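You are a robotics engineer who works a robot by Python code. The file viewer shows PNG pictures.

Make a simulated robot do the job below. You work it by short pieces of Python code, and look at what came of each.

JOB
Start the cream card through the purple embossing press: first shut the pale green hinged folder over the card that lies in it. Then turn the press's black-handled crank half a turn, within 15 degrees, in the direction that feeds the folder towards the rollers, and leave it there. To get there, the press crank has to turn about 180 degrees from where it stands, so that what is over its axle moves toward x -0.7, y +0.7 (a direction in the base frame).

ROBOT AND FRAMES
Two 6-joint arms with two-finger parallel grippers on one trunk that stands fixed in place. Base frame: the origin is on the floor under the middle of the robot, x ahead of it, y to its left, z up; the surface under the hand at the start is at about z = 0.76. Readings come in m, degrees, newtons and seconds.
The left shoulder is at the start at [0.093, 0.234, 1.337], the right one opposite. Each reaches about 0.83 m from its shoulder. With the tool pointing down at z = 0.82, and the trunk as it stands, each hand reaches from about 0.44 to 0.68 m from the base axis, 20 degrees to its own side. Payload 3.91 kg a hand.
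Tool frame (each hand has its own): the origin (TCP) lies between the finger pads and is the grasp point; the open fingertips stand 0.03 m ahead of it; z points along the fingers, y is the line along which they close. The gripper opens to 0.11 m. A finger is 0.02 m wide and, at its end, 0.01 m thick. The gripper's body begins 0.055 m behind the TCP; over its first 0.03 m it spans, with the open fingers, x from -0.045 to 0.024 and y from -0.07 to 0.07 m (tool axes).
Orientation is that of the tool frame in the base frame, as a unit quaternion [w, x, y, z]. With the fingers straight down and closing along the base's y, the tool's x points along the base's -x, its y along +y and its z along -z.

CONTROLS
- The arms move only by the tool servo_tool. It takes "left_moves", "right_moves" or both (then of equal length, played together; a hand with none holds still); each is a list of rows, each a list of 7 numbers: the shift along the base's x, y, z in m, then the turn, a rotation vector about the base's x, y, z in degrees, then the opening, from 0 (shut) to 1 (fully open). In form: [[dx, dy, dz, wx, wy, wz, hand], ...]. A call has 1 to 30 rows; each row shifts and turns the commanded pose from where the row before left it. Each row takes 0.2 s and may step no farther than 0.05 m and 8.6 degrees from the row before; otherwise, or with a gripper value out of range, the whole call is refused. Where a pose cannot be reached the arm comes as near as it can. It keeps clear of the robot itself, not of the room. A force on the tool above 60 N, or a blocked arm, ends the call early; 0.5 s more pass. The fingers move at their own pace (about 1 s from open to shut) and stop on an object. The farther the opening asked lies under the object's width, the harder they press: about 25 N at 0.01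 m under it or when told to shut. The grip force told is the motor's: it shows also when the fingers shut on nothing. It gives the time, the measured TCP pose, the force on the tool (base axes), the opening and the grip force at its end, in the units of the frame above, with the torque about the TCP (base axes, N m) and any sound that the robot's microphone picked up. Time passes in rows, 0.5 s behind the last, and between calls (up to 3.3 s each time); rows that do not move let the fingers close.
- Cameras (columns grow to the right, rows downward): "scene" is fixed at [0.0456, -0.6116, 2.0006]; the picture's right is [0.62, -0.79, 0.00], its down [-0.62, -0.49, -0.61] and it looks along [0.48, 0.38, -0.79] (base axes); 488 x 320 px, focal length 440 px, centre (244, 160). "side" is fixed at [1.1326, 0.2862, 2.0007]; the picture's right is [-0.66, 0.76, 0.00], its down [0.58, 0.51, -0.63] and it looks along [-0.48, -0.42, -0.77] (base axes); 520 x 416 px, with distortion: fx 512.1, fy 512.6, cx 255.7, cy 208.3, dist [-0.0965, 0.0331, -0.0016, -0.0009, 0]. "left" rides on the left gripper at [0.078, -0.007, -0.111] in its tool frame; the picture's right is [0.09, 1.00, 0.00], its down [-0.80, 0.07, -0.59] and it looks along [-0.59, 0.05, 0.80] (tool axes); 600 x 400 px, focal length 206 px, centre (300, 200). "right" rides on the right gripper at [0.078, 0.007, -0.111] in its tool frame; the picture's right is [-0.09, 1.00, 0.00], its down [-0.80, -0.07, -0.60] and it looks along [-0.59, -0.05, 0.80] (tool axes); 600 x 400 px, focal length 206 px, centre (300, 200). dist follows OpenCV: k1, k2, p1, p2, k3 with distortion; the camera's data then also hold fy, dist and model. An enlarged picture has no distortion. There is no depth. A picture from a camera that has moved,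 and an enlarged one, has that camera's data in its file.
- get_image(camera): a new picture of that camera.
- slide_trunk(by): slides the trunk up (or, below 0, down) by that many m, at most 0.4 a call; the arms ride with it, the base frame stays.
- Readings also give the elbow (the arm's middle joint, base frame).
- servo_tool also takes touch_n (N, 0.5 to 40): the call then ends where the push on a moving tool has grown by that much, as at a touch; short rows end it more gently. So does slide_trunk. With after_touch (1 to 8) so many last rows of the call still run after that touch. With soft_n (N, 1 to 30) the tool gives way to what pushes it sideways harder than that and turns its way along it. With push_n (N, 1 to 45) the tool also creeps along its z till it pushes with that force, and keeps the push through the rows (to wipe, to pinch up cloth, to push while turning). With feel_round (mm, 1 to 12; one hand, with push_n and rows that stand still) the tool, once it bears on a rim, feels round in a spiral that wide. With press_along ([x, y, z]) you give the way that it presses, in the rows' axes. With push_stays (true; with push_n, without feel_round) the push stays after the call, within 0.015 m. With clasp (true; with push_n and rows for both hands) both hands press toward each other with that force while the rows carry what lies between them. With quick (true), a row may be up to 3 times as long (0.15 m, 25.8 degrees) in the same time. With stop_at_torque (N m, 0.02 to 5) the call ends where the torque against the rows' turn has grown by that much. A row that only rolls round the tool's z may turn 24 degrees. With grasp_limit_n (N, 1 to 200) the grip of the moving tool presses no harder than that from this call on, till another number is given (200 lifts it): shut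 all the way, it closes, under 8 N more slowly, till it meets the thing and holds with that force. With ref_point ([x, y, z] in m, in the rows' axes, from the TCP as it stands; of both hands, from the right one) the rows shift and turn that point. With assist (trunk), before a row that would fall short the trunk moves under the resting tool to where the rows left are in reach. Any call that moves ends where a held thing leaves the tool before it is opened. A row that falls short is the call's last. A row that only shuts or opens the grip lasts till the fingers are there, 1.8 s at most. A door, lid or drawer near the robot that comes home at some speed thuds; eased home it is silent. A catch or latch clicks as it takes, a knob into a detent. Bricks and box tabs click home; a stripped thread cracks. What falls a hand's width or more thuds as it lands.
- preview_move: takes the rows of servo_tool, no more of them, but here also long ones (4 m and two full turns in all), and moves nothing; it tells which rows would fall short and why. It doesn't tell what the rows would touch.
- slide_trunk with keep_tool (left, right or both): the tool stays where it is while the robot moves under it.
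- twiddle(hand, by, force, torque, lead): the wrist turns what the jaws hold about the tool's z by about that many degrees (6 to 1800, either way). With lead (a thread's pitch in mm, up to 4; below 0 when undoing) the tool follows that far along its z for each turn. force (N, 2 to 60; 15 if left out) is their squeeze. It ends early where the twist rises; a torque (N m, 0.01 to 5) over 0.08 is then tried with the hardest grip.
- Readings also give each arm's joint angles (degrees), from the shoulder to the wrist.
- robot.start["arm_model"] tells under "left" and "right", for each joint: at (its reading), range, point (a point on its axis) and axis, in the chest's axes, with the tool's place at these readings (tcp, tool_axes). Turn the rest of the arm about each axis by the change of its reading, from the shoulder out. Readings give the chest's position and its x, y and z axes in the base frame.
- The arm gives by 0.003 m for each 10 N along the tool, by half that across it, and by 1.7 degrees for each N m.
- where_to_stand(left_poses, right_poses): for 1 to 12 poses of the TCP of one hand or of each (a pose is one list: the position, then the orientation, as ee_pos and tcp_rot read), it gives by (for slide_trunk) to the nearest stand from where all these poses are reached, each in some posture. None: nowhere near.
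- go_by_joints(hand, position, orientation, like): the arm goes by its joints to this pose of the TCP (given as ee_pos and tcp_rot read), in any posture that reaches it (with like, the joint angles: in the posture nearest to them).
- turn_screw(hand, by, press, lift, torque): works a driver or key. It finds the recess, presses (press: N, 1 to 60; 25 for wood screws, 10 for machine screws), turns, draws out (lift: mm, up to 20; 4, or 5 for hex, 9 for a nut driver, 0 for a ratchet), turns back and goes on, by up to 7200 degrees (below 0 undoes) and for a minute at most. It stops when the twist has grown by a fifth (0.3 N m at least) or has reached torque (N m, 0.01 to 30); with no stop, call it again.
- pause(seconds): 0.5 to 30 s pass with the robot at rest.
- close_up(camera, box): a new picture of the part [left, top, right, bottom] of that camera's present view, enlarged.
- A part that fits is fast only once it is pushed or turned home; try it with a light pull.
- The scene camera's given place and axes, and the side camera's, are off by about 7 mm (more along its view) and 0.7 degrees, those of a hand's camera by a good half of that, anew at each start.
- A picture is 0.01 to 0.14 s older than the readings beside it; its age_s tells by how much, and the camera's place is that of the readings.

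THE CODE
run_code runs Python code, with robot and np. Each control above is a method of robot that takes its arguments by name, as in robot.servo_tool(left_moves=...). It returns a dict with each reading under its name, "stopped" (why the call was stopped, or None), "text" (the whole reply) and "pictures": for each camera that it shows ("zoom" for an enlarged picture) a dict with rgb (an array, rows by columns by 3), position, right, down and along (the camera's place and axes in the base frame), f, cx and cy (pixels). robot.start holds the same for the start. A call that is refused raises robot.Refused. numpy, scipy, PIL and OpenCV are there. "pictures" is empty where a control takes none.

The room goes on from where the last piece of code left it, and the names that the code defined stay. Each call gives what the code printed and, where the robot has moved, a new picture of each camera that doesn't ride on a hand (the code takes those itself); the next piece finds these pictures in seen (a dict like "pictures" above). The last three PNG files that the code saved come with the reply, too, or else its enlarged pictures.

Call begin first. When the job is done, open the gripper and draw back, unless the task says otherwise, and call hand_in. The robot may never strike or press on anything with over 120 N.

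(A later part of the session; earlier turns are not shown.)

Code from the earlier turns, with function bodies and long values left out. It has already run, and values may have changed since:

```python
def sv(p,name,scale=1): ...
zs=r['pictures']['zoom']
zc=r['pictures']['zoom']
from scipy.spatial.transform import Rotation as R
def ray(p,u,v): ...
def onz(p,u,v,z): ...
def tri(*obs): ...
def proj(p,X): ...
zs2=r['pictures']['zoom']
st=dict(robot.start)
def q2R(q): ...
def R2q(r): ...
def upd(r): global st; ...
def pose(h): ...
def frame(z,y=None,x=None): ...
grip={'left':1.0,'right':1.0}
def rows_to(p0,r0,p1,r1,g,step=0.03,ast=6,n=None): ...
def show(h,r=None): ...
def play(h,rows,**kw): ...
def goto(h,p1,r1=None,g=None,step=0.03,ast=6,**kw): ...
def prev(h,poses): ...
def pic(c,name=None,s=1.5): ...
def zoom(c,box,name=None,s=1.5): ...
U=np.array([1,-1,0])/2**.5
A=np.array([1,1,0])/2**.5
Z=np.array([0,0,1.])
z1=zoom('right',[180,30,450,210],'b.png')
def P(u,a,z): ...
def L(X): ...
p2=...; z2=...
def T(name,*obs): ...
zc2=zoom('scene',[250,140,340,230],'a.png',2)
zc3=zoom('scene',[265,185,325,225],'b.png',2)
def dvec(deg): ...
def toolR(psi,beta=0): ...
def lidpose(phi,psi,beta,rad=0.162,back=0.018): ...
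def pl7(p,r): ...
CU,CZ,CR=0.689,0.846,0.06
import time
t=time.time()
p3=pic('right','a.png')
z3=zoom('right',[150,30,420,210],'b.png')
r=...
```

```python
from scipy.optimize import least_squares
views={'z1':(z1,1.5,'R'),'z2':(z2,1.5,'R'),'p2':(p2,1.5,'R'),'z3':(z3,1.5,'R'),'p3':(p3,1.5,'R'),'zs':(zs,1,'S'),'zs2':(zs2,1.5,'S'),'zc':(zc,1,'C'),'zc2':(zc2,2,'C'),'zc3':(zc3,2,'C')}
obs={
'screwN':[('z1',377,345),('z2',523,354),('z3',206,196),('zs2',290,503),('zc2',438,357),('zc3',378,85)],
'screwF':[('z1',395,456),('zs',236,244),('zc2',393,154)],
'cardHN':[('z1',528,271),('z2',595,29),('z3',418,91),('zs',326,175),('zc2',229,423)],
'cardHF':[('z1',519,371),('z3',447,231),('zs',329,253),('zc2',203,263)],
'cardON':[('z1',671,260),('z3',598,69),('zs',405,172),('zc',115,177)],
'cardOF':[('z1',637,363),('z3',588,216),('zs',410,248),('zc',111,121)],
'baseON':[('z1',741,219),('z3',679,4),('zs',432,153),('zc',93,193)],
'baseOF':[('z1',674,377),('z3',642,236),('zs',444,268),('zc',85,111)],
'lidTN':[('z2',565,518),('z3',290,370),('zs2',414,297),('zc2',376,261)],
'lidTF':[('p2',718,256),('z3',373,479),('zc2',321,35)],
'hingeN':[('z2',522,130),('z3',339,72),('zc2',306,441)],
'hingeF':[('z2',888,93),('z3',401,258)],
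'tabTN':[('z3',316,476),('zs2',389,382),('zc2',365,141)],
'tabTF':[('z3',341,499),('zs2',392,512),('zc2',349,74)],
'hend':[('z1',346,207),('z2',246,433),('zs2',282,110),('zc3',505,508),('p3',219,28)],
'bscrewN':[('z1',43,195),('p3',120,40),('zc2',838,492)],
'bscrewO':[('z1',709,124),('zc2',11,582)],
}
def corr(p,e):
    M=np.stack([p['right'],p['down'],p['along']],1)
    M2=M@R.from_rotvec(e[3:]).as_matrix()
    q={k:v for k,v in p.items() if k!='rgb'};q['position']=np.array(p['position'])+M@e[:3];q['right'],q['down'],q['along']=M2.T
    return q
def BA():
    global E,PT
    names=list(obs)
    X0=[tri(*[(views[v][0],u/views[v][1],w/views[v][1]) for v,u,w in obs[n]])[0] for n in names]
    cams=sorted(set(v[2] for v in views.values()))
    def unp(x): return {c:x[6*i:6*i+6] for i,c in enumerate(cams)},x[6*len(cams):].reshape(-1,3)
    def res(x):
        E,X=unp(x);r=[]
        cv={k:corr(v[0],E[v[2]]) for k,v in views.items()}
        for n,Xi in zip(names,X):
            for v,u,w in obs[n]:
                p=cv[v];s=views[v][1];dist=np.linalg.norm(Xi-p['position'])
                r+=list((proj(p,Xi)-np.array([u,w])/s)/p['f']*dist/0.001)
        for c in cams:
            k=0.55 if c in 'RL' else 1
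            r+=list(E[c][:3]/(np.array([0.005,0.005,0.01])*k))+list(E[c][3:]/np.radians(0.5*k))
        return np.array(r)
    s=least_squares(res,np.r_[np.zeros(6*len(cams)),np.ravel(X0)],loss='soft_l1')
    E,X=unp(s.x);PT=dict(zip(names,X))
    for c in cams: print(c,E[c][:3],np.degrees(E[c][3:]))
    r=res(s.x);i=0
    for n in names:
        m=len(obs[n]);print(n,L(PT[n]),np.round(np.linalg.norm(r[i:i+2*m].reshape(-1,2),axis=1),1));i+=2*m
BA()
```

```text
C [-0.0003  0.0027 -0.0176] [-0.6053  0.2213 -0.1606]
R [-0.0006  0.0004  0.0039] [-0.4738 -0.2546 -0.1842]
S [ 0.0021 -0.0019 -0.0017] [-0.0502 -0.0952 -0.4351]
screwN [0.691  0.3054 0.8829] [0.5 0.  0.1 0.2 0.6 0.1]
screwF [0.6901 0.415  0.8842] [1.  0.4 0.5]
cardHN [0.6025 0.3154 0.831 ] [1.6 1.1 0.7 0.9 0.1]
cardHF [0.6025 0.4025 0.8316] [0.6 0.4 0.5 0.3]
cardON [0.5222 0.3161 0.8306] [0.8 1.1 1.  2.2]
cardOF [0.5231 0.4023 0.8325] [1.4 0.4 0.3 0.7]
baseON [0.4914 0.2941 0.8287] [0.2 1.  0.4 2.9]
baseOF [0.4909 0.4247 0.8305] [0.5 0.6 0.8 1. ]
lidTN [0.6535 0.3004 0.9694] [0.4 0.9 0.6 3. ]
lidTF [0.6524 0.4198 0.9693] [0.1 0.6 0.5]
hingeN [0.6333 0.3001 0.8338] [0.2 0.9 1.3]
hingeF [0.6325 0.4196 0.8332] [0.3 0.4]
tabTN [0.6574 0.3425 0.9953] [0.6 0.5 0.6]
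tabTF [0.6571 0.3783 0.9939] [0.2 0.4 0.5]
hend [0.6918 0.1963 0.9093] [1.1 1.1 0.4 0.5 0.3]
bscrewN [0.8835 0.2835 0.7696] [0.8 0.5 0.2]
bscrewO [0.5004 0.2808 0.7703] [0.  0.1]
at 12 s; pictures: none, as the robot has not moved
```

```python
HU,HZ,AC=0.6335,0.8335,0.360
RAD=0.163
def cage(phi,beta=60,D=0.015,lift=0.0,psi=None,gap=None,da=0):
    if psi is None: psi=phi if phi>=60 else 60-(60-phi)*(60-42)/60
    al=np.radians(psi-phi)
    if al>0: D=D-0.003*al/np.radians(42)
    if gap is None: gap=0.010+max(0,D*np.tan(al))*1.3
    r=toolR(psi,beta);M=r.as_matrix();b=np.radians(beta)
    tip=P(HU,AC+0.007+da,HZ)+RAD*dvec(phi)
    corner=tip-dvec(psi)*(D-lift)
    p=corner-0.03*M[:,2]-0.01*M[:,0]
    p=p-M[:,1]*(gap/2-0.005)
    return p,r,gap
for n,px in [('tray',(229,256)),('tray',(179,261)),('tray',(234,315)),('punch',(301,263)),('punch',(380,256)),('punch',(308,307))]:
    print(n,L(onz(corr(robot.start['pictures']['scene'],E['C']),*px,0.80)))
ph=[98,80,60,40,20,0,-2]
for f in ph: 
    p,r,g=cage(f);print(f,L(p),g)
pp,rr,_=cage(98,lift=0.045)
r=prev('right',[(pp,rr)]+[cage(f)[:2] for f in ph]+[cage(-2,da=-0.06)[:2]])
goto('right',pp+Z*0.01,rr,g=0.03/0.11)
goto('right',pp,rr)
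p4=pic('right','a.png');z4=zoom('right',[210,90,390,210],'b.png');zs4=zoom('side',[170,205,260,277],'c.png')
```

```text
tray [0.4915 0.1493 0.8   ]
tray [0.3436 0.1508 0.8   ]
tray [ 0.4879 -0.025   0.8   ]
punch [0.6996 0.1024 0.8   ]
punch [0.9376 0.0967 0.8   ]
punch [ 0.6933 -0.0273  0.8   ]
98 [0.6574 0.346  1.0035] 0.01
80 [0.6037 0.346  1.0026] 0.01
60 [0.5477 0.346  0.9822] 0.01
40 [0.5048 0.346  0.9474] 0.014537769651745889
20 [0.4765 0.346  0.9002] 0.01898588939507899
0 [0.4665 0.346  0.8465] 0.0240463030910463
-2 [0.4666 0.346  0.8411] 0.024629251771108085
every row is in reach
right p [ 0.7147 -0.225   1.0583] z [ 0.5648  0.6605 -0.4947] y [-0.7014  0.7001  0.1339] F [-0.1, 0.4, -0.4] T [-0.03, 0.03, 0.02] w 0.0305 gf 0.1 J [38.1, 23.1, 0.0, 70.3, 66.9, -66.7, -41.0] elb [0.3187, -0.3537, 1.0825] stop None
right p [ 0.7127 -0.2231  1.0487] z [ 0.561   0.6652 -0.4928] y [-0.7024  0.6975  0.1418] F [-0.1, 0.6, 0.1] T [-0.04, -0.02, 0.0] w 0.0305 gf 0.0 J [37.7, 22.7, 0.0, 69.0, 67.4, -65.9, -42.4] elb [0.3203, -0.3474, 1.0797] stop None
at 15 s; pictures: scene, side, a.png, b.png, c.png
```

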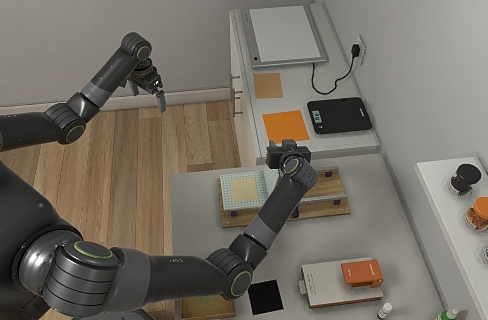

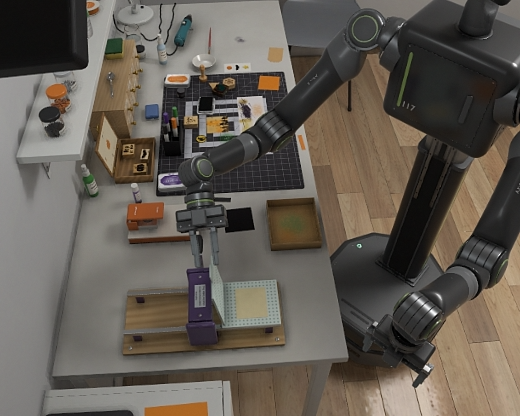

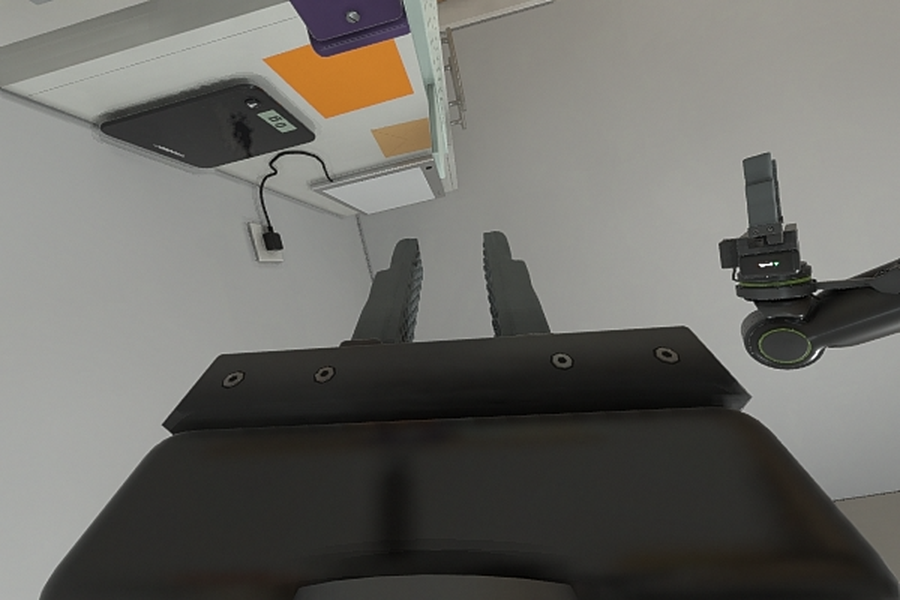

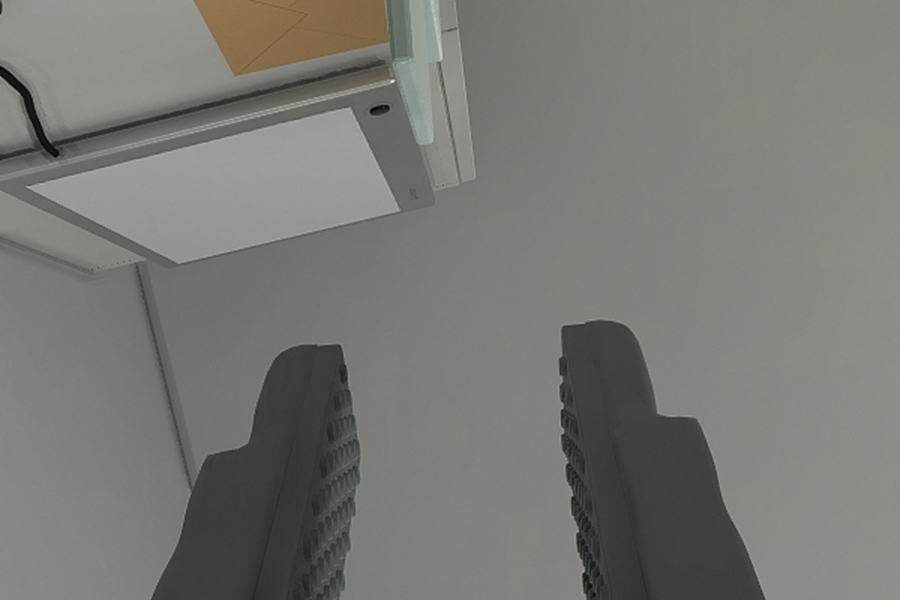

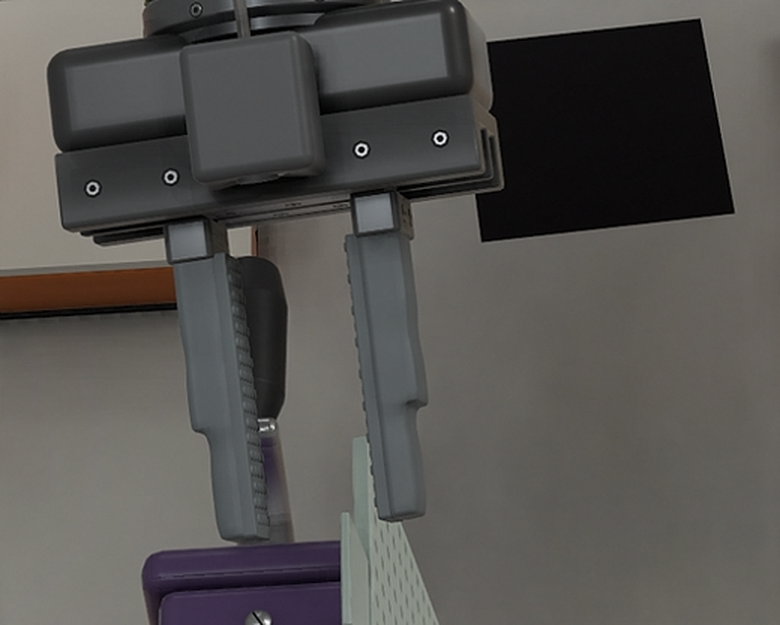

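```python
c4=corr(z4,E['R']);cs4=corr(zs4,E['S'])
for n in ['tabTN','tabTF','lidTF']: print(n,proj(c4,PT[n])*1.5,proj(cs4,PT[n])*1.5)
p,r=pose('right');M=r.as_matrix();w=st['right_gripper_width']/2
for sy in [-1,1]:
    for sx in [1,-1]:
        X=p+M@np.array([0.01*sx,sy*w,0.03]);print(sy,sx,proj(c4,X)*1.5,proj(cs4,X)*1.5)
pp,rr,g=cage(98)
goto('right',pp,rr,step=0.006,touch_n=3)
p5=pic('right');z5=zoom('right',[210,90,390,210],'b.png');zs5=zoom('side',[170,215,260,287],'c.png')
```

```text
tabTN [423.1052  70.6937] [347.1374 512.3067]
tabTF [440.4801 140.5539] [349.6592 628.4098]
lidTF [449.4069  61.6664] [375.074  811.4675]
-1 1 [370.6843 350.2177] [279.8107 536.6119]
-1 -1 [387.9981 466.283 ] [265.1238 533.5319]
1 1 [580.8065 333.4309] [394.2853 521.2095]
1 -1 [582.6482 452.0738] [381.5584 517.8569]
right p [ 0.7107 -0.2215  1.0027] z [ 0.5648  0.6605 -0.4947] y [-0.7014  0.7001  0.1339] F [0.5, -0.3, 0.2] T [-0.02, 0.0, 0.0] w 0.0305 gf 0.0 J [35.6, 20.7, 0.0, 64.5, 68.1, -62.3, -49.0] elb [0.3083, -0.336, 1.0655] stop None
at 17 s; pictures: scene, side, b.png, c.png
```

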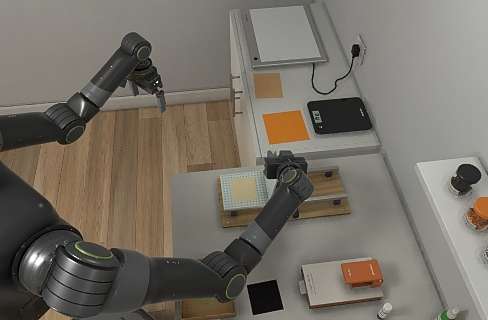

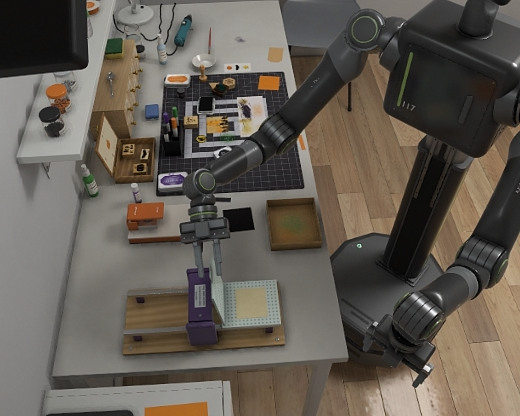

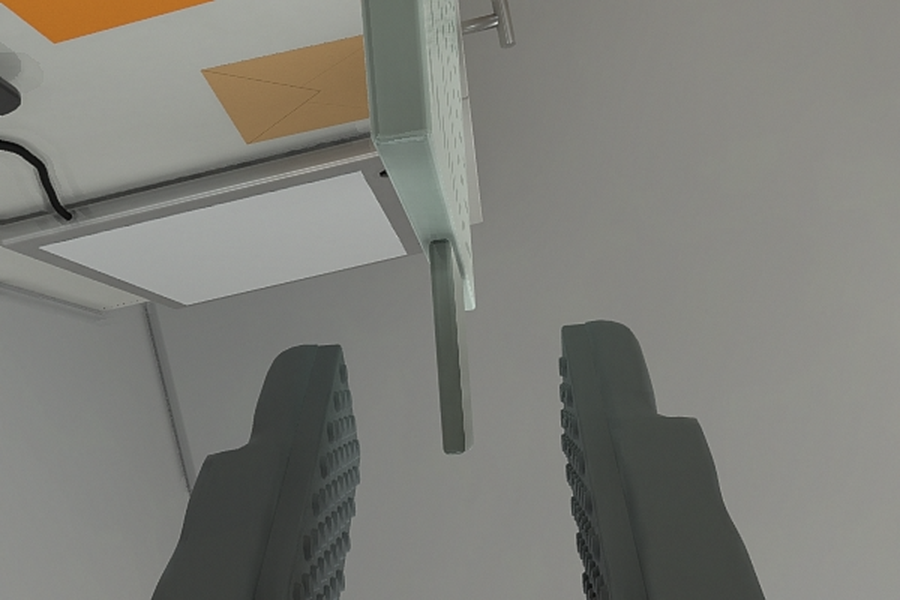

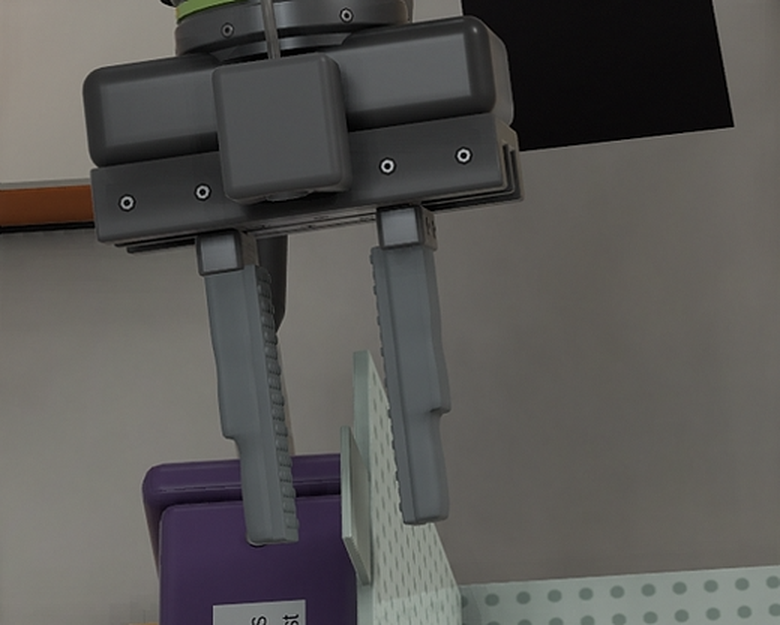

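```python
def path(h,poses,**kw):
    p0,r0=pose(h);rows=[]
    for p1,r1,g in poses:
        rows+=rows_to(p0,r0,p1,r1,g/0.11,step=0.03,ast=8);p0,r0=np.array(p1),r1
        grip[h]=g/0.11
    r=play(h,rows,**kw);show(h);print([l for l in r['text'].split('\n') if not l.startswith(('left_','right_','chest'))]);return r
r=path('right',[cage(98)]*4)
r=path('right',[cage(f) for f in np.arange(96,59,-2)],touch_n=5)
z6=zoom('right',[210,90,390,210],'b.png');zs6=zoom('side',[180,230,310,334],'c.png')
```

```text
right p [ 0.7085 -0.2199  1.0028] z [ 0.5628  0.6618 -0.4953] y [-0.702   0.699   0.1362] F [-0.2, -0.1, 0.4] T [-0.02, 0.01, 0.02] w 0.0105 gf 0.1 J [35.3, 20.6, 0.0, 65.1, 67.8, -62.4, -48.5] elb [0.3074, -0.3404, 1.0625] stop None
['clock: 18.3', "right joints allow a turn about the tool's z of: [220.0, -120.0]", 'trunk travel left (down, up): [-0.809, 0.131]']
right p [ 0.6334 -0.1428  0.982 ] z [ 0.7915  0.4311 -0.4333] y [-0.6085  0.6225 -0.4921] F [-0.3, 1.2, -0.5] T [0.01, -0.02, 0.03] w 0.0106 gf 0.0 J [16.1, 2.4, 0.0, 94.6, 31.4, -51.4, -62.8] elb [0.1998, -0.2446, 0.9885] stop None
['clock: 24.0', "right joints allow a turn about the tool's z of: [230.0, -110.0]", 'trunk travel left (down, up): [-0.809, 0.131]']
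at 24 s; pictures: scene, side, b.png, c.png
```

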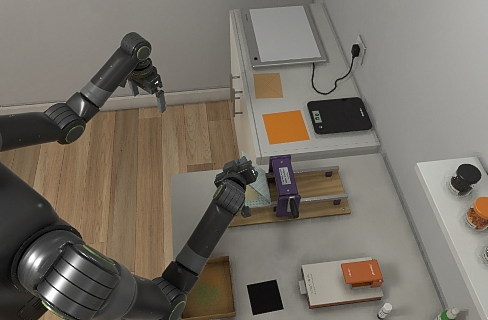

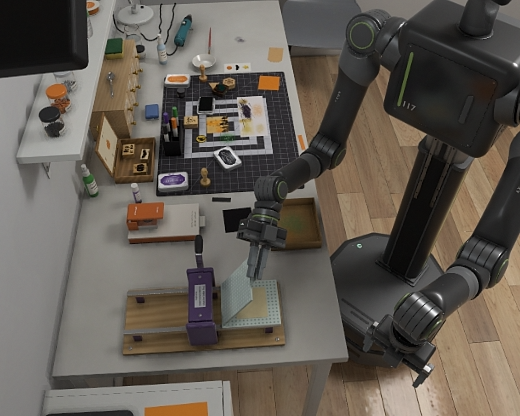

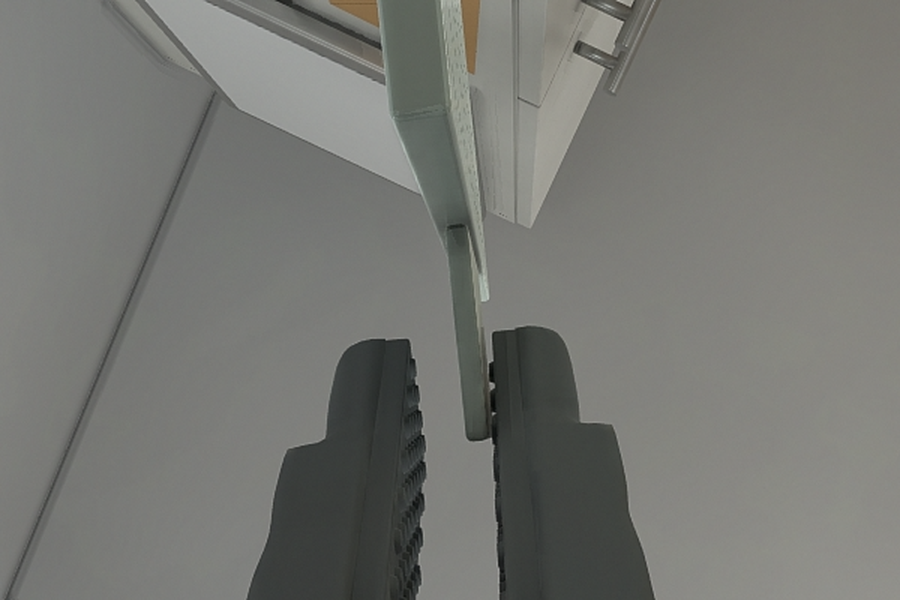

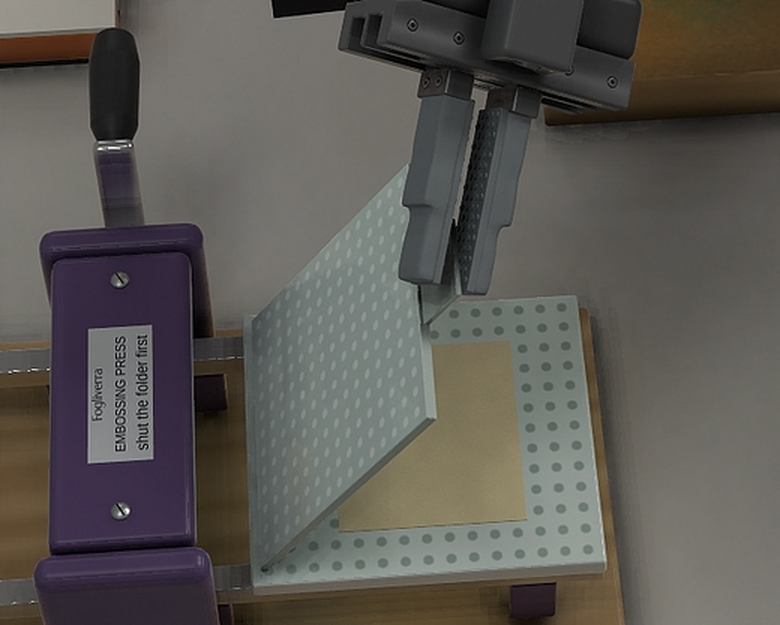

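```python
RAD=0.162
r=path('right',[cage(f) for f in np.arange(58,21,-2)],touch_n=5)
p7=pic('right','a.png');z7=zoom('right',[210,90,390,210],'b.png');zs7=zoom('side',[200,210,350,340],'c.png')
```

```text
right p [ 0.5834 -0.0938  0.9056] z [ 0.8417  0.3806 -0.3831] y [-0.5378  0.5261 -0.6588] F [0.4, 0.2, 0.0] T [0.02, 0.0, 0.03] w 0.0175 gf 0.0 J [4.9, -9.6, 0.0, 90.5, 29.2, -35.7, -87.9] elb [0.1267, -0.1748, 0.9706] stop None
['clock: 28.6', "right joints allow a turn about the tool's z of: [260.0, -80.0]", 'trunk travel left (down, up): [-0.809, 0.131]']
at 29 s; pictures: scene, side, a.png, b.png, c.png
```

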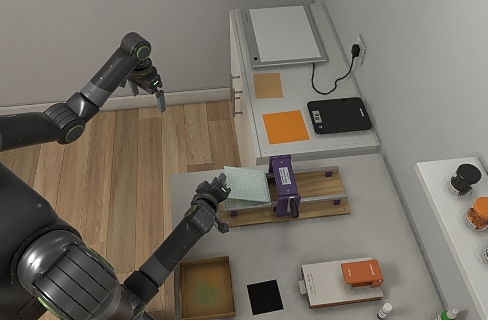

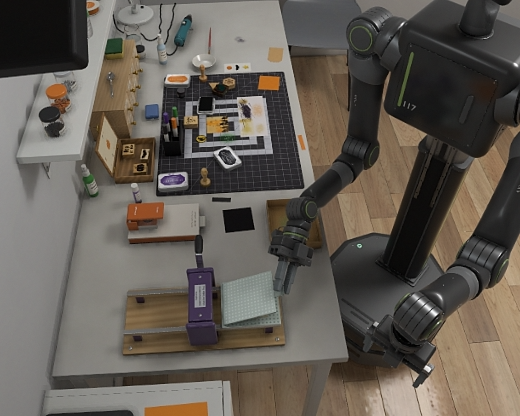

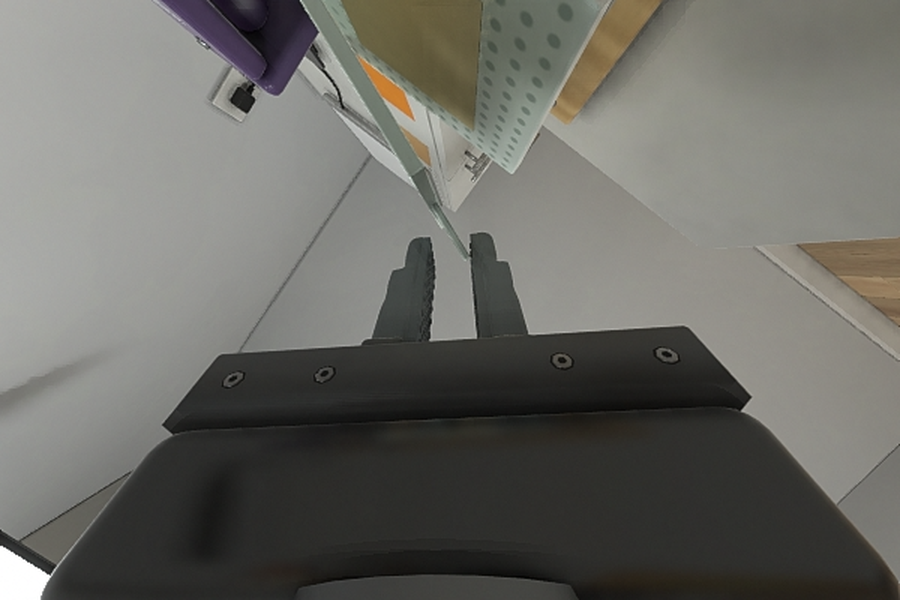

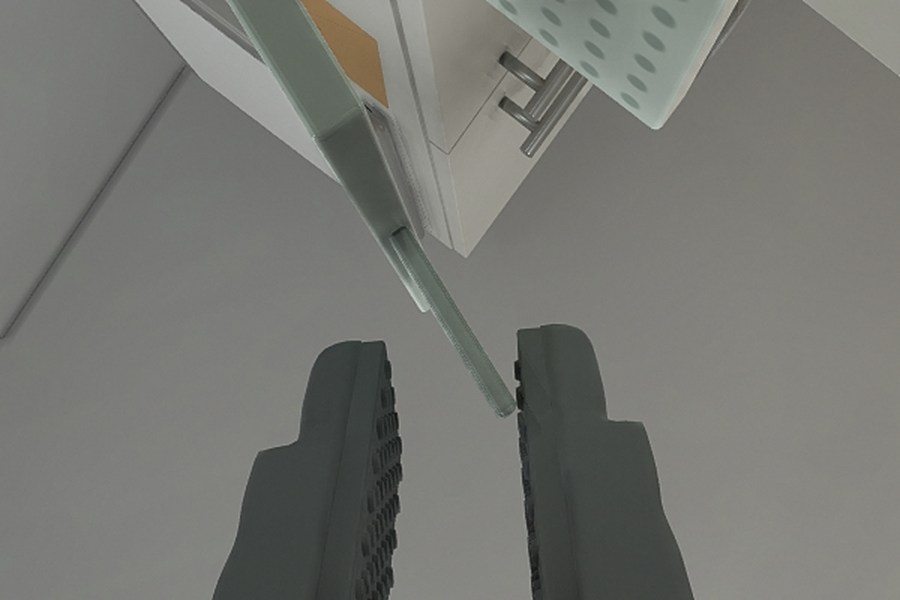

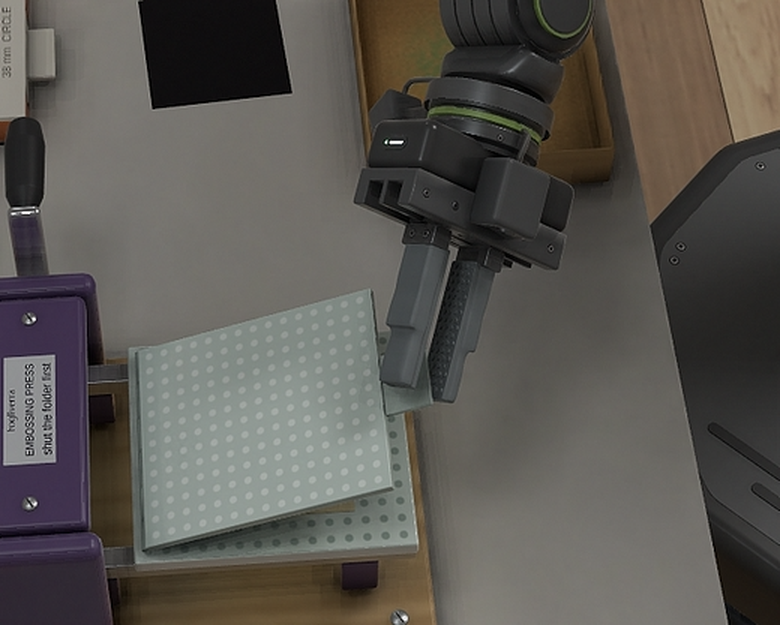

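```python
RAD=0.1615
r=path('right',[cage(f) for f in list(np.arange(20,5,-2))+[5,4,3,2,1,0,-1]],touch_n=4)
p8=pic('right','a.png');z8=zoom('right',[210,90,390,210],'b.png');zs8=zoom('side',[200,230,330,340],'c.png')
```

```text
right p [ 0.5752 -0.0868  0.8426] z [ 0.8771  0.3489 -0.3302] y [-0.4687  0.4708 -0.7474] F [-0.8, 0.2, -0.9] T [0.01, -0.01, 0.03] w 0.0245 gf 0.2 J [3.7, -10.3, 0.0, 77.1, 48.5, -20.4, -115.9] elb [0.1204, -0.1727, 0.9719] stop None
['clock: 32.3', "right joints allow a turn about the tool's z of: [290.0, -50.0]", 'trunk travel left (down, up): [-0.809, 0.131]', 'heard: thud']
at 32 s; pictures: scene, side, a.png, b.png, c.png
```

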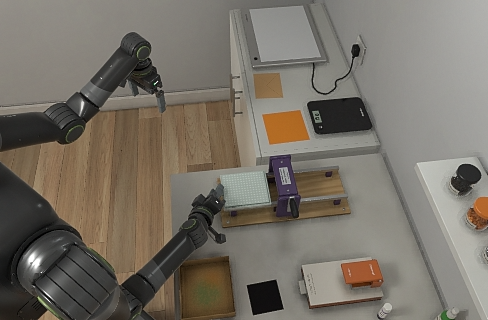

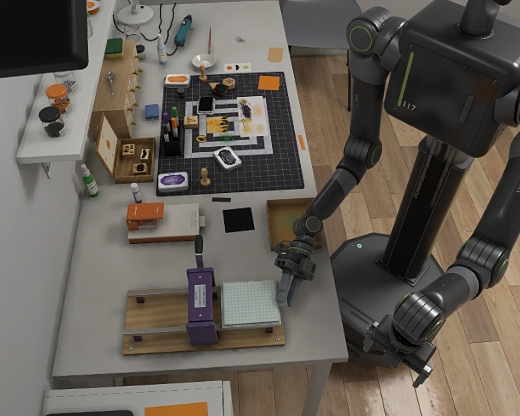

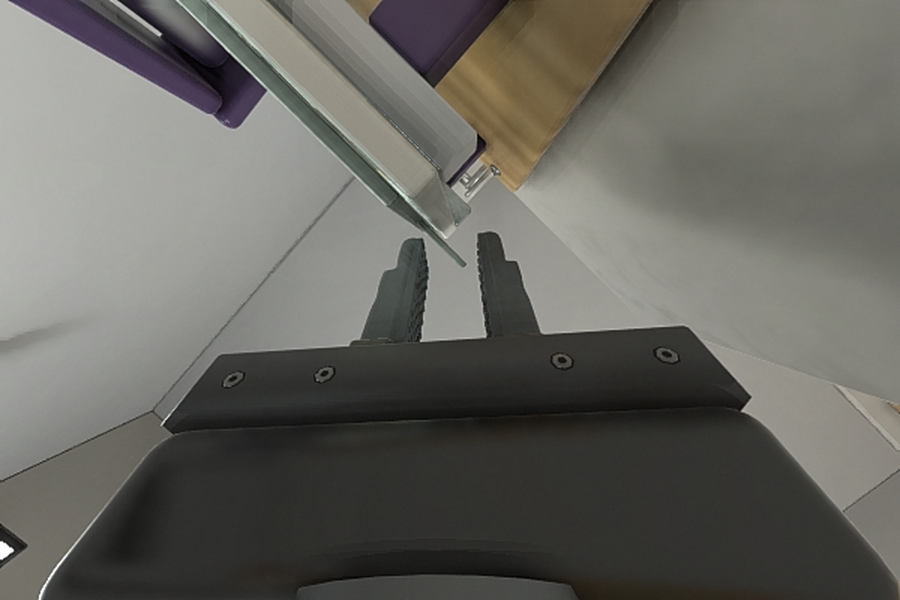

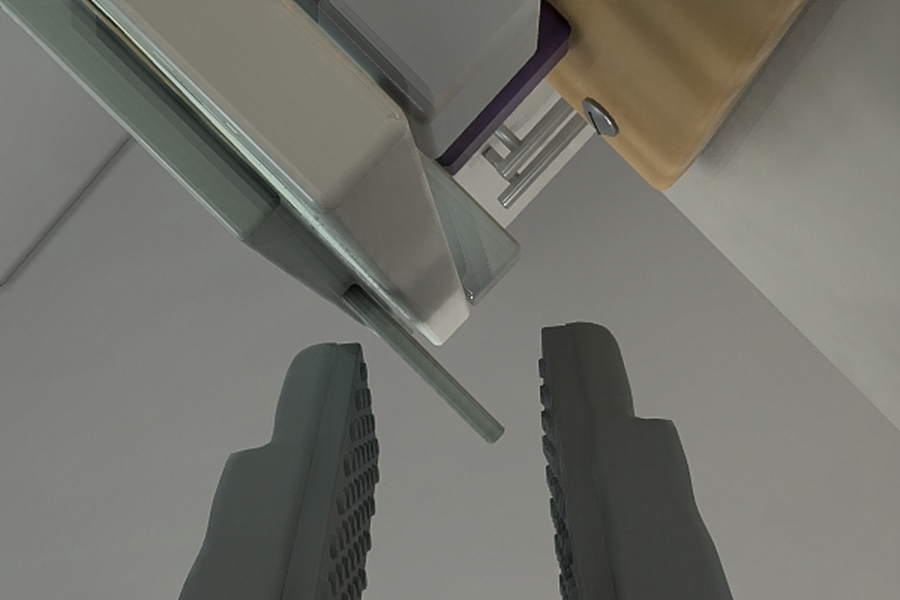

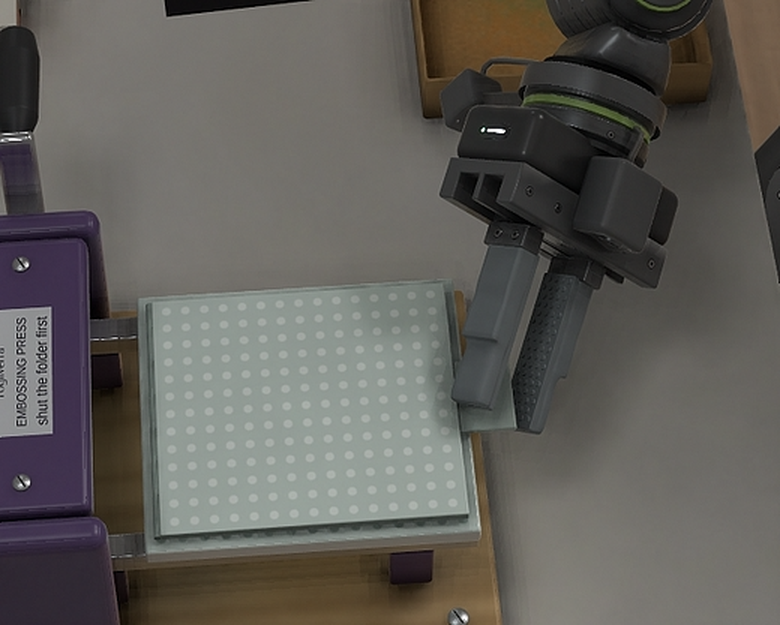

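```python
p,r=pose('right');M=r.as_matrix()
q1=p-0.02*M[:,2]-0.015*A
q2=q1-0.03*A+0.03*Z
q3=P(0.52,0.24,0.98)
r3=frame(A*np.sin(np.radians(45))-Z*np.cos(np.radians(45)),y=-U)
pr_=prev('right',[(q1,r),(q2,r),(q2+Z*0.05,r),(q3,r3)])
if 'every row' in pr_['text']:
    goto('right',q1,r,step=0.008,touch_n=4)
    if not st['stopped']:
        goto('right',q2,r,step=0.012,touch_n=4)
    if not st['stopped']:
        goto('right',q2+Z*0.05,r,step=0.02)
        goto('right',q3,r3,g=0.6)
        p9=pic('right','a.png')
```

```text
every row is in reach
right p [ 0.5461 -0.1037  0.8494] z [ 0.8758  0.3511 -0.3313] y [-0.4708  0.4698 -0.7467] F [-0.6, -0.9, 0.2] T [-0.01, -0.01, 0.03] w 0.0245 gf 0.0 J [-1.5, -9.5, 0.0, 84.2, 48.2, -23.7, -115.1] elb [0.0918, -0.1769, 0.971] stop None
right p [ 0.5266 -0.126   0.8792] z [ 0.8758  0.3511 -0.3313] y [-0.4708  0.4698 -0.7467] F [0.3, 0.7, -0.5] T [0.02, 0.01, 0.02] w 0.0245 gf 0.0 J [-5.6, -8.3, 0.0, 94.6, 42.3, -29.5, -107.1] elb [0.0677, -0.1841, 0.9685] stop None
right p [ 0.525  -0.1234  0.9303] z [ 0.8767  0.3475 -0.3326] y [-0.4699  0.4709 -0.7466] F [0.1, -0.1, 0.6] T [0.01, -0.03, 0.02] w 0.0245 gf 0.0 J [-5.7, -9.8, 0.0, 104.5, 32.1, -37.6, -96.7] elb [0.068, -0.1753, 0.9692] stop None
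right p [ 0.5393 -0.1999  0.978 ] z [ 0.508   0.4931 -0.7062] y [-0.7022  0.7119 -0.0081] F [-0.3, -0.2, -0.2] T [-0.01, 0.01, 0.01] w 0.0657 gf 0.1 J [12.2, 15.9, 0.0, 108.0, 42.8, -80.5, -31.7] elb [0.1764, -0.3296, 0.9893] stop None
at 40 s; pictures: scene, side, a.png
```

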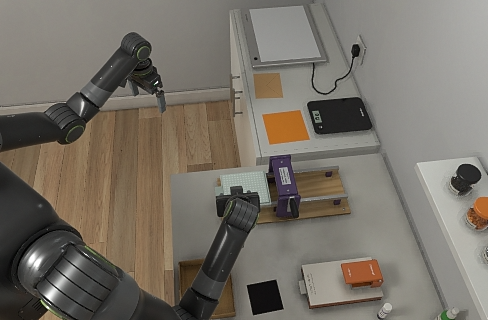

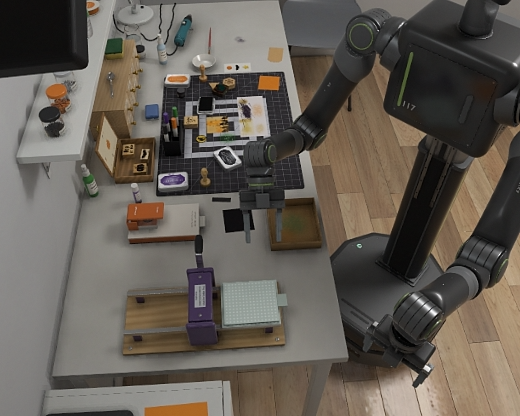

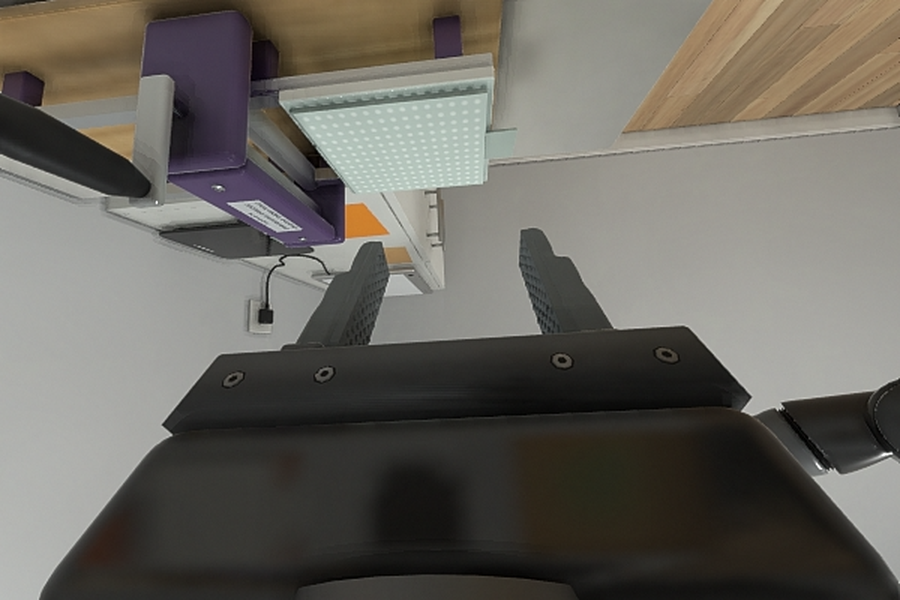

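```python
sc=corr(robot.start['pictures']['scene'],E['C'])
print('table corner',L(onz(sc,172,175,0.76)),L(onz(sc,380,153,0.76)),'cabinet',L(onz(sc,258,158,0.85)),'left hand',L(pose('left')[0]))
def crankR(tilt,yaw=0):
    t=np.radians(tilt);r=frame(A*np.sin(t)-Z*np.cos(t),y=-U)
    return R.from_rotvec(Z*np.radians(yaw))*r
goto('right',P(0.58,0.21,0.98),crankR(20),g=1.0)
za=zoom('right',[110,0,350,160],'a.png');pa=pic('right')
r=upd(robot.slide_trunk(by=-0.2,keep_tool='right'));print(r['text'])
```

```text
table corner [0.3254 0.4935 0.76  ] [1.0761 0.504  0.76  ] cabinet [0.6211 0.4647 0.85  ] left hand [0.2862 0.6207 1.0248]
right p [ 0.5576 -0.2618  0.9816] z [ 0.2405  0.244  -0.9395] y [-0.705   0.7092  0.0038] F [0.5, 0.3, -0.6] T [-0.01, -0.01, 0.01] w 0.11 gf 0.0 J [24.9, 20.1, 0.0, 97.9, 34.8, -104.3, -30.3] elb [0.2509, -0.3473, 1.0309] stop None
clock: 43.6
left_ee_pos: [0.641, 0.2346, 0.9442]
left_tcp_rot: [-0.001, 0.0, 1.0, 0.001]
left_force: [0.3, -0.7, 0.2]
left_wrist_torque: [-0.01, -0.02, 0.0]
left_gripper_width: 0.11
left_grasp_force: 0.1
left_joint angles: [48.9, 11.4, 0.0, 68.7, 13.8, -116.2, 8.4]
left_elbow: [0.3653, 0.2693, 1.0291]
right_ee_pos: [0.5579, -0.262, 0.9819]
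right_tcp_rot: [0.16, -0.375, 0.91, 0.068]
right_force: [-0.9, -0.4, -0.4]
right_wrist_torque: [0.0, -0.01, -0.02]
right_gripper_width: 0.11
right_grasp_force: 0.1
right_joint angles: [32.1, 24.6, 0.0, 103.6, 42.2, -114.3, -22.0]
right_elbow: [0.2866, -0.3673, 0.9781]
right hand out of reach, approached as far as the arm can: row 1
trunk travel left (down, up): [-0.728, 0.212]
chest position: [0.0058, -0.0005, 1.2326]
chest axes: [[1.0, 0.0, -0.0049], [0.0, 1.0, 0.0005], [0.0049, -0.0005, 1.0]]
at 44 s; pictures: scene, side, a.png
```

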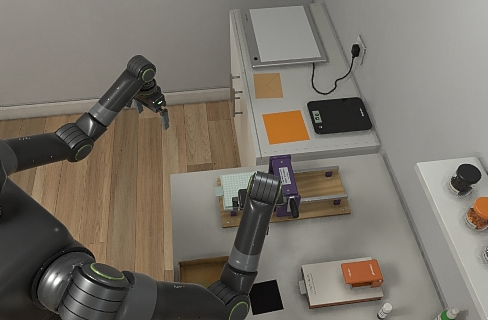

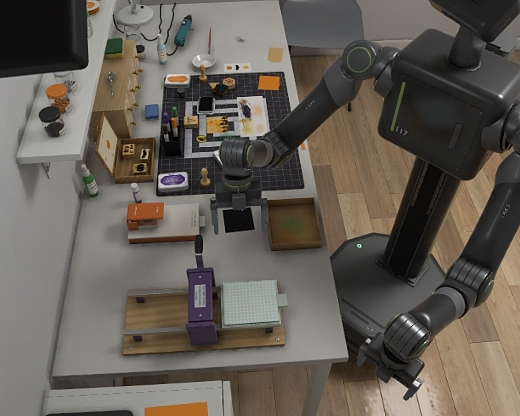

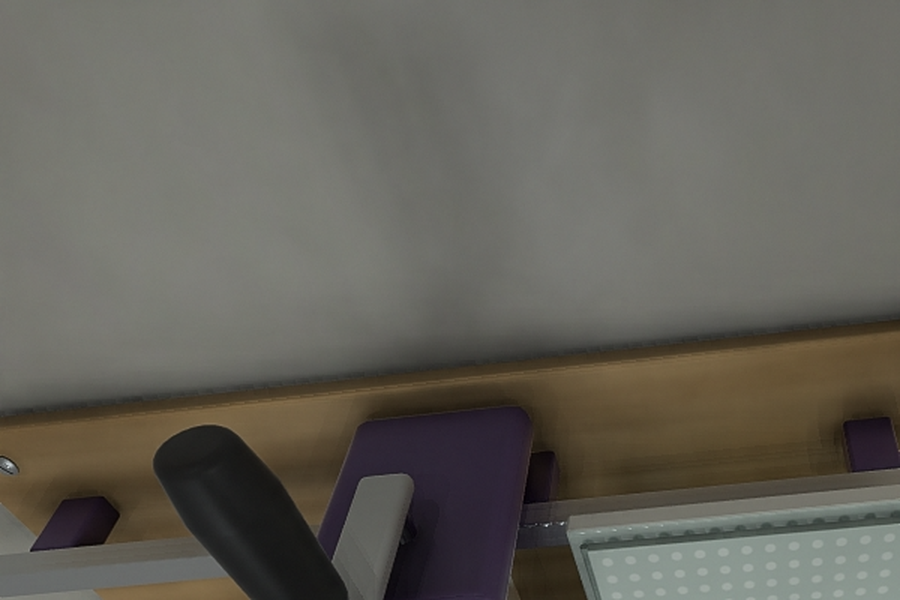

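```python
goto('right',P(0.58,0.21,0.95),crankR(35))
za=zoom('right',[120,40,330,180],'a.png')
goto('right',P(0.58,0.21,0.98),crankR(35))
goto('right',P(0.69,0.17,0.98),crankR(35))
zb=zoom('right',[195,40,405,180],'b.png')
CU,CZ,CR=0.691,0.85,0.06
for tilt in [30,35,40,45]:
    ps=[(P(CU-CR*np.sin(t),0.21,CZ+CR*np.cos(t)+0.01),crankR(tilt)) for t in np.radians([0,45,90,135,180])]
    print(tilt);prev('right',ps);print(robot.where_to_stand(right_poses=[pl7(*p) for p in ps])['text'])
```

```text
right p [ 0.56   -0.262   0.9502] z [ 0.4037  0.4085 -0.8186] y [-0.7118  0.7024 -0.0004] F [0.1, -0.2, 0.0] T [0.01, 0.01, 0.0] w 0.11 gf 0.0 J [22.3, 28.0, 0.0, 105.2, 50.2, -93.1, -25.0] elb [0.236, -0.3891, 0.9577] stop None
right p [ 0.5577 -0.2603  0.9796] z [ 0.4085  0.4056 -0.8177] y [-0.7045  0.7097  0.0001] F [-0.1, -0.3, 0.6] T [-0.01, -0.01, 0.01] w 0.11 gf 0.1 J [24.8, 29.8, 0.0, 107.8, 52.2, -96.2, -20.7] elb [0.2484, -0.4038, 0.9692] stop None
right p [ 0.6078 -0.369   0.9818] z [ 0.4083  0.4044 -0.8184] y [-0.7066  0.7076 -0.0028] F [-0.6, -0.4, 0.4] T [0.0, -0.01, 0.02] w 0.11 gf 0.0 J [29.4, 42.3, 0.0, 87.2, 64.4, -87.7, -34.8] elb [0.2583, -0.4566, 1.025] stop None
30
every row is in reach
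by: -0.2
35
every row is in reach
by: -0.2
40
every row is in reach
by: -0.2
45
every row is in reach
by: -0.2
at 47 s; pictures: scene, side, a.png, b.png
```

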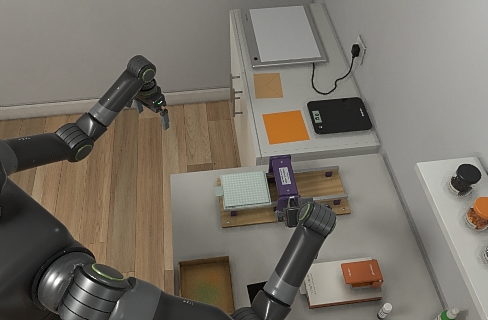

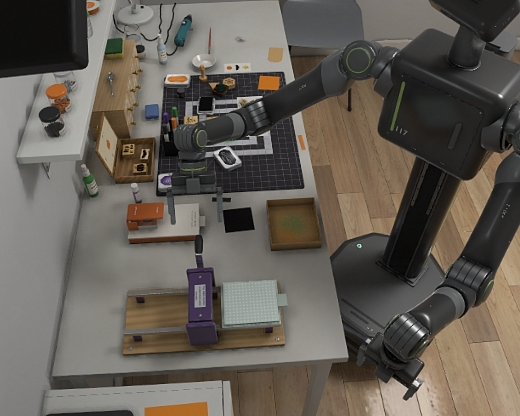

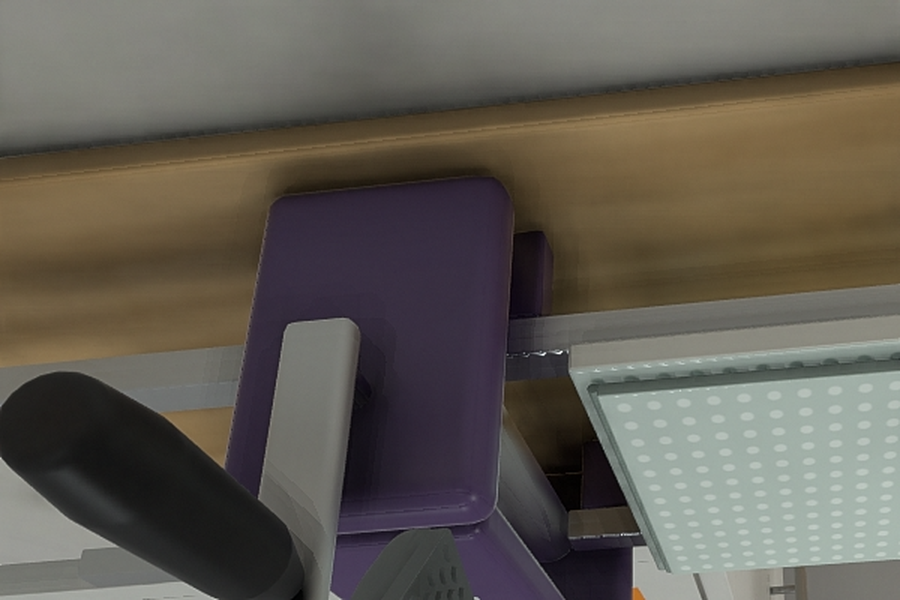

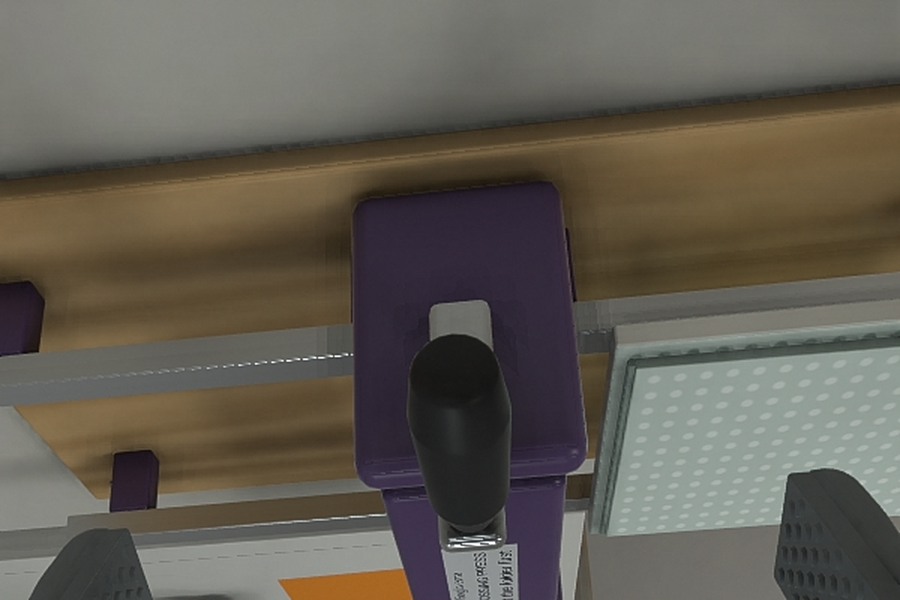

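```python
views.update({'za':(za,1.5,'R'),'zb':(zb,1.5,'R'),'p9':(p9,1.5,'R'),'z5':(z5,1.5,'R')})
obs['armLo']=[('za',316,320),('zb',459,302),('zc3',392,425),('p9',154,76)]
obs['armHi']=[('zb',473,541),('zc3',443,195),('z2',411,446),('zs2',280,286)]
obs['hend']+=[('za',48,418),('zb',455,368)]
obs['tabTN']+=[('z5',455,452)]
BA()
def onplane(p,u,v,n,d):
    o,dd=ray(p,u,v);return o+dd*(d-o@n)/(dd@n)
c2=corr(z2,E['R'])
for nm,px in [('axle',(422,288)),('axle arm',(408,289)),('axle plate',(437,287)),('root',(402,425)),('end',(246,433)),('armlo',(396,262)),('armhi',(411,450)),('h top',(290,460)),('h bot',(290,402))]:
    print(nm,L(onplane(c2,px[0]/1.5,px[1]/1.5,U,0.691)))
ca=corr(za,E['R'])
print('axle za',L(onplane(ca,364/1.5,390/1.5,U,0.691)))
for px in [(272,198),(500,178)]: print('plate foot',L(onz(ca,px[0]/1.5,px[1]/1.5,0.77)))
print('board edge',L(onz(ca,400/1.5,125/1.5,0.77)))
```

```text
C [-0.0015  0.0014 -0.0211] [-0.6932  0.3263  0.0098]
R [-0.      0.0008  0.004 ] [-0.1869 -0.5734 -0.1695]
S [ 0.0015 -0.002  -0.0074] [-0.0758 -0.0645 -0.1562]
screwN [0.6924 0.3049 0.881 ] [0.3 0.3 0.1 0.3 0.5 0.1]
screwF [0.6921 0.4148 0.882 ] [0.9 0.3 0.6]
cardHN [0.6037 0.3155 0.8284] [1.6 1.1 0.7 1.3 0.2]
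cardHF [0.604  0.4027 0.8289] [0.5 0.4 0.5 0.2]
cardON [0.523  0.3163 0.8282] [1.  0.9 1.  2.1]
cardOF [0.5243 0.4029 0.8297] [1.1 0.3 0.3 0.7]
baseON [0.492  0.2945 0.8263] [0.4 0.9 0.5 2.7]
baseOF [0.4921 0.4255 0.8275] [0.2 0.8 0.7 0.9]
lidTN [0.6545 0.3    0.9681] [0.4 1.1 0.6 3.4]
lidTF [0.654  0.4198 0.9677] [0.3 0.8 0.6]
hingeN [0.6345 0.3    0.8312] [0.3 0.8 1.5]
hingeF [0.6345 0.4206 0.83  ] [0.5 0.6]
tabTN [0.6589 0.3423 0.994 ] [0.9 0.3 0.8 0.5]
tabTF [0.6586 0.3781 0.9925] [0.2 0.4 0.3]
hend [0.6927 0.1952 0.908 ] [1.8 1.5 0.4 0.5 0.5 1.5 1.2]
bscrewN [0.8851 0.2809 0.7683] [0.5 0.2 0.3]
bscrewO [0.501  0.2811 0.7674] [0.1 0.2]
armLo [0.6921 0.2536 0.8389] [1.1 0.9 2.7 0.4]
armHi [0.6927 0.258  0.9151] [1.1 0.4 2.4 0.6]
axle [0.691  0.2681 0.8461]
axle arm [0.691  0.2624 0.846 ]
axle plate [0.691  0.2742 0.8463]
root [0.691  0.255  0.9093]
end [0.691  0.1944 0.9078]
armlo [0.691  0.2585 0.8319]
armhi [0.691  0.2576 0.9204]
h top [0.691  0.2113 0.921 ]
h bot [0.691  0.2121 0.8953]
axle za [0.691  0.2737 0.8443]
plate foot [0.7291 0.2778 0.77  ]
plate foot [0.6603 0.2787 0.77  ]
board edge [0.6811 0.2594 0.77  ]
at 47 s; pictures: none, as the robot has not moved
```

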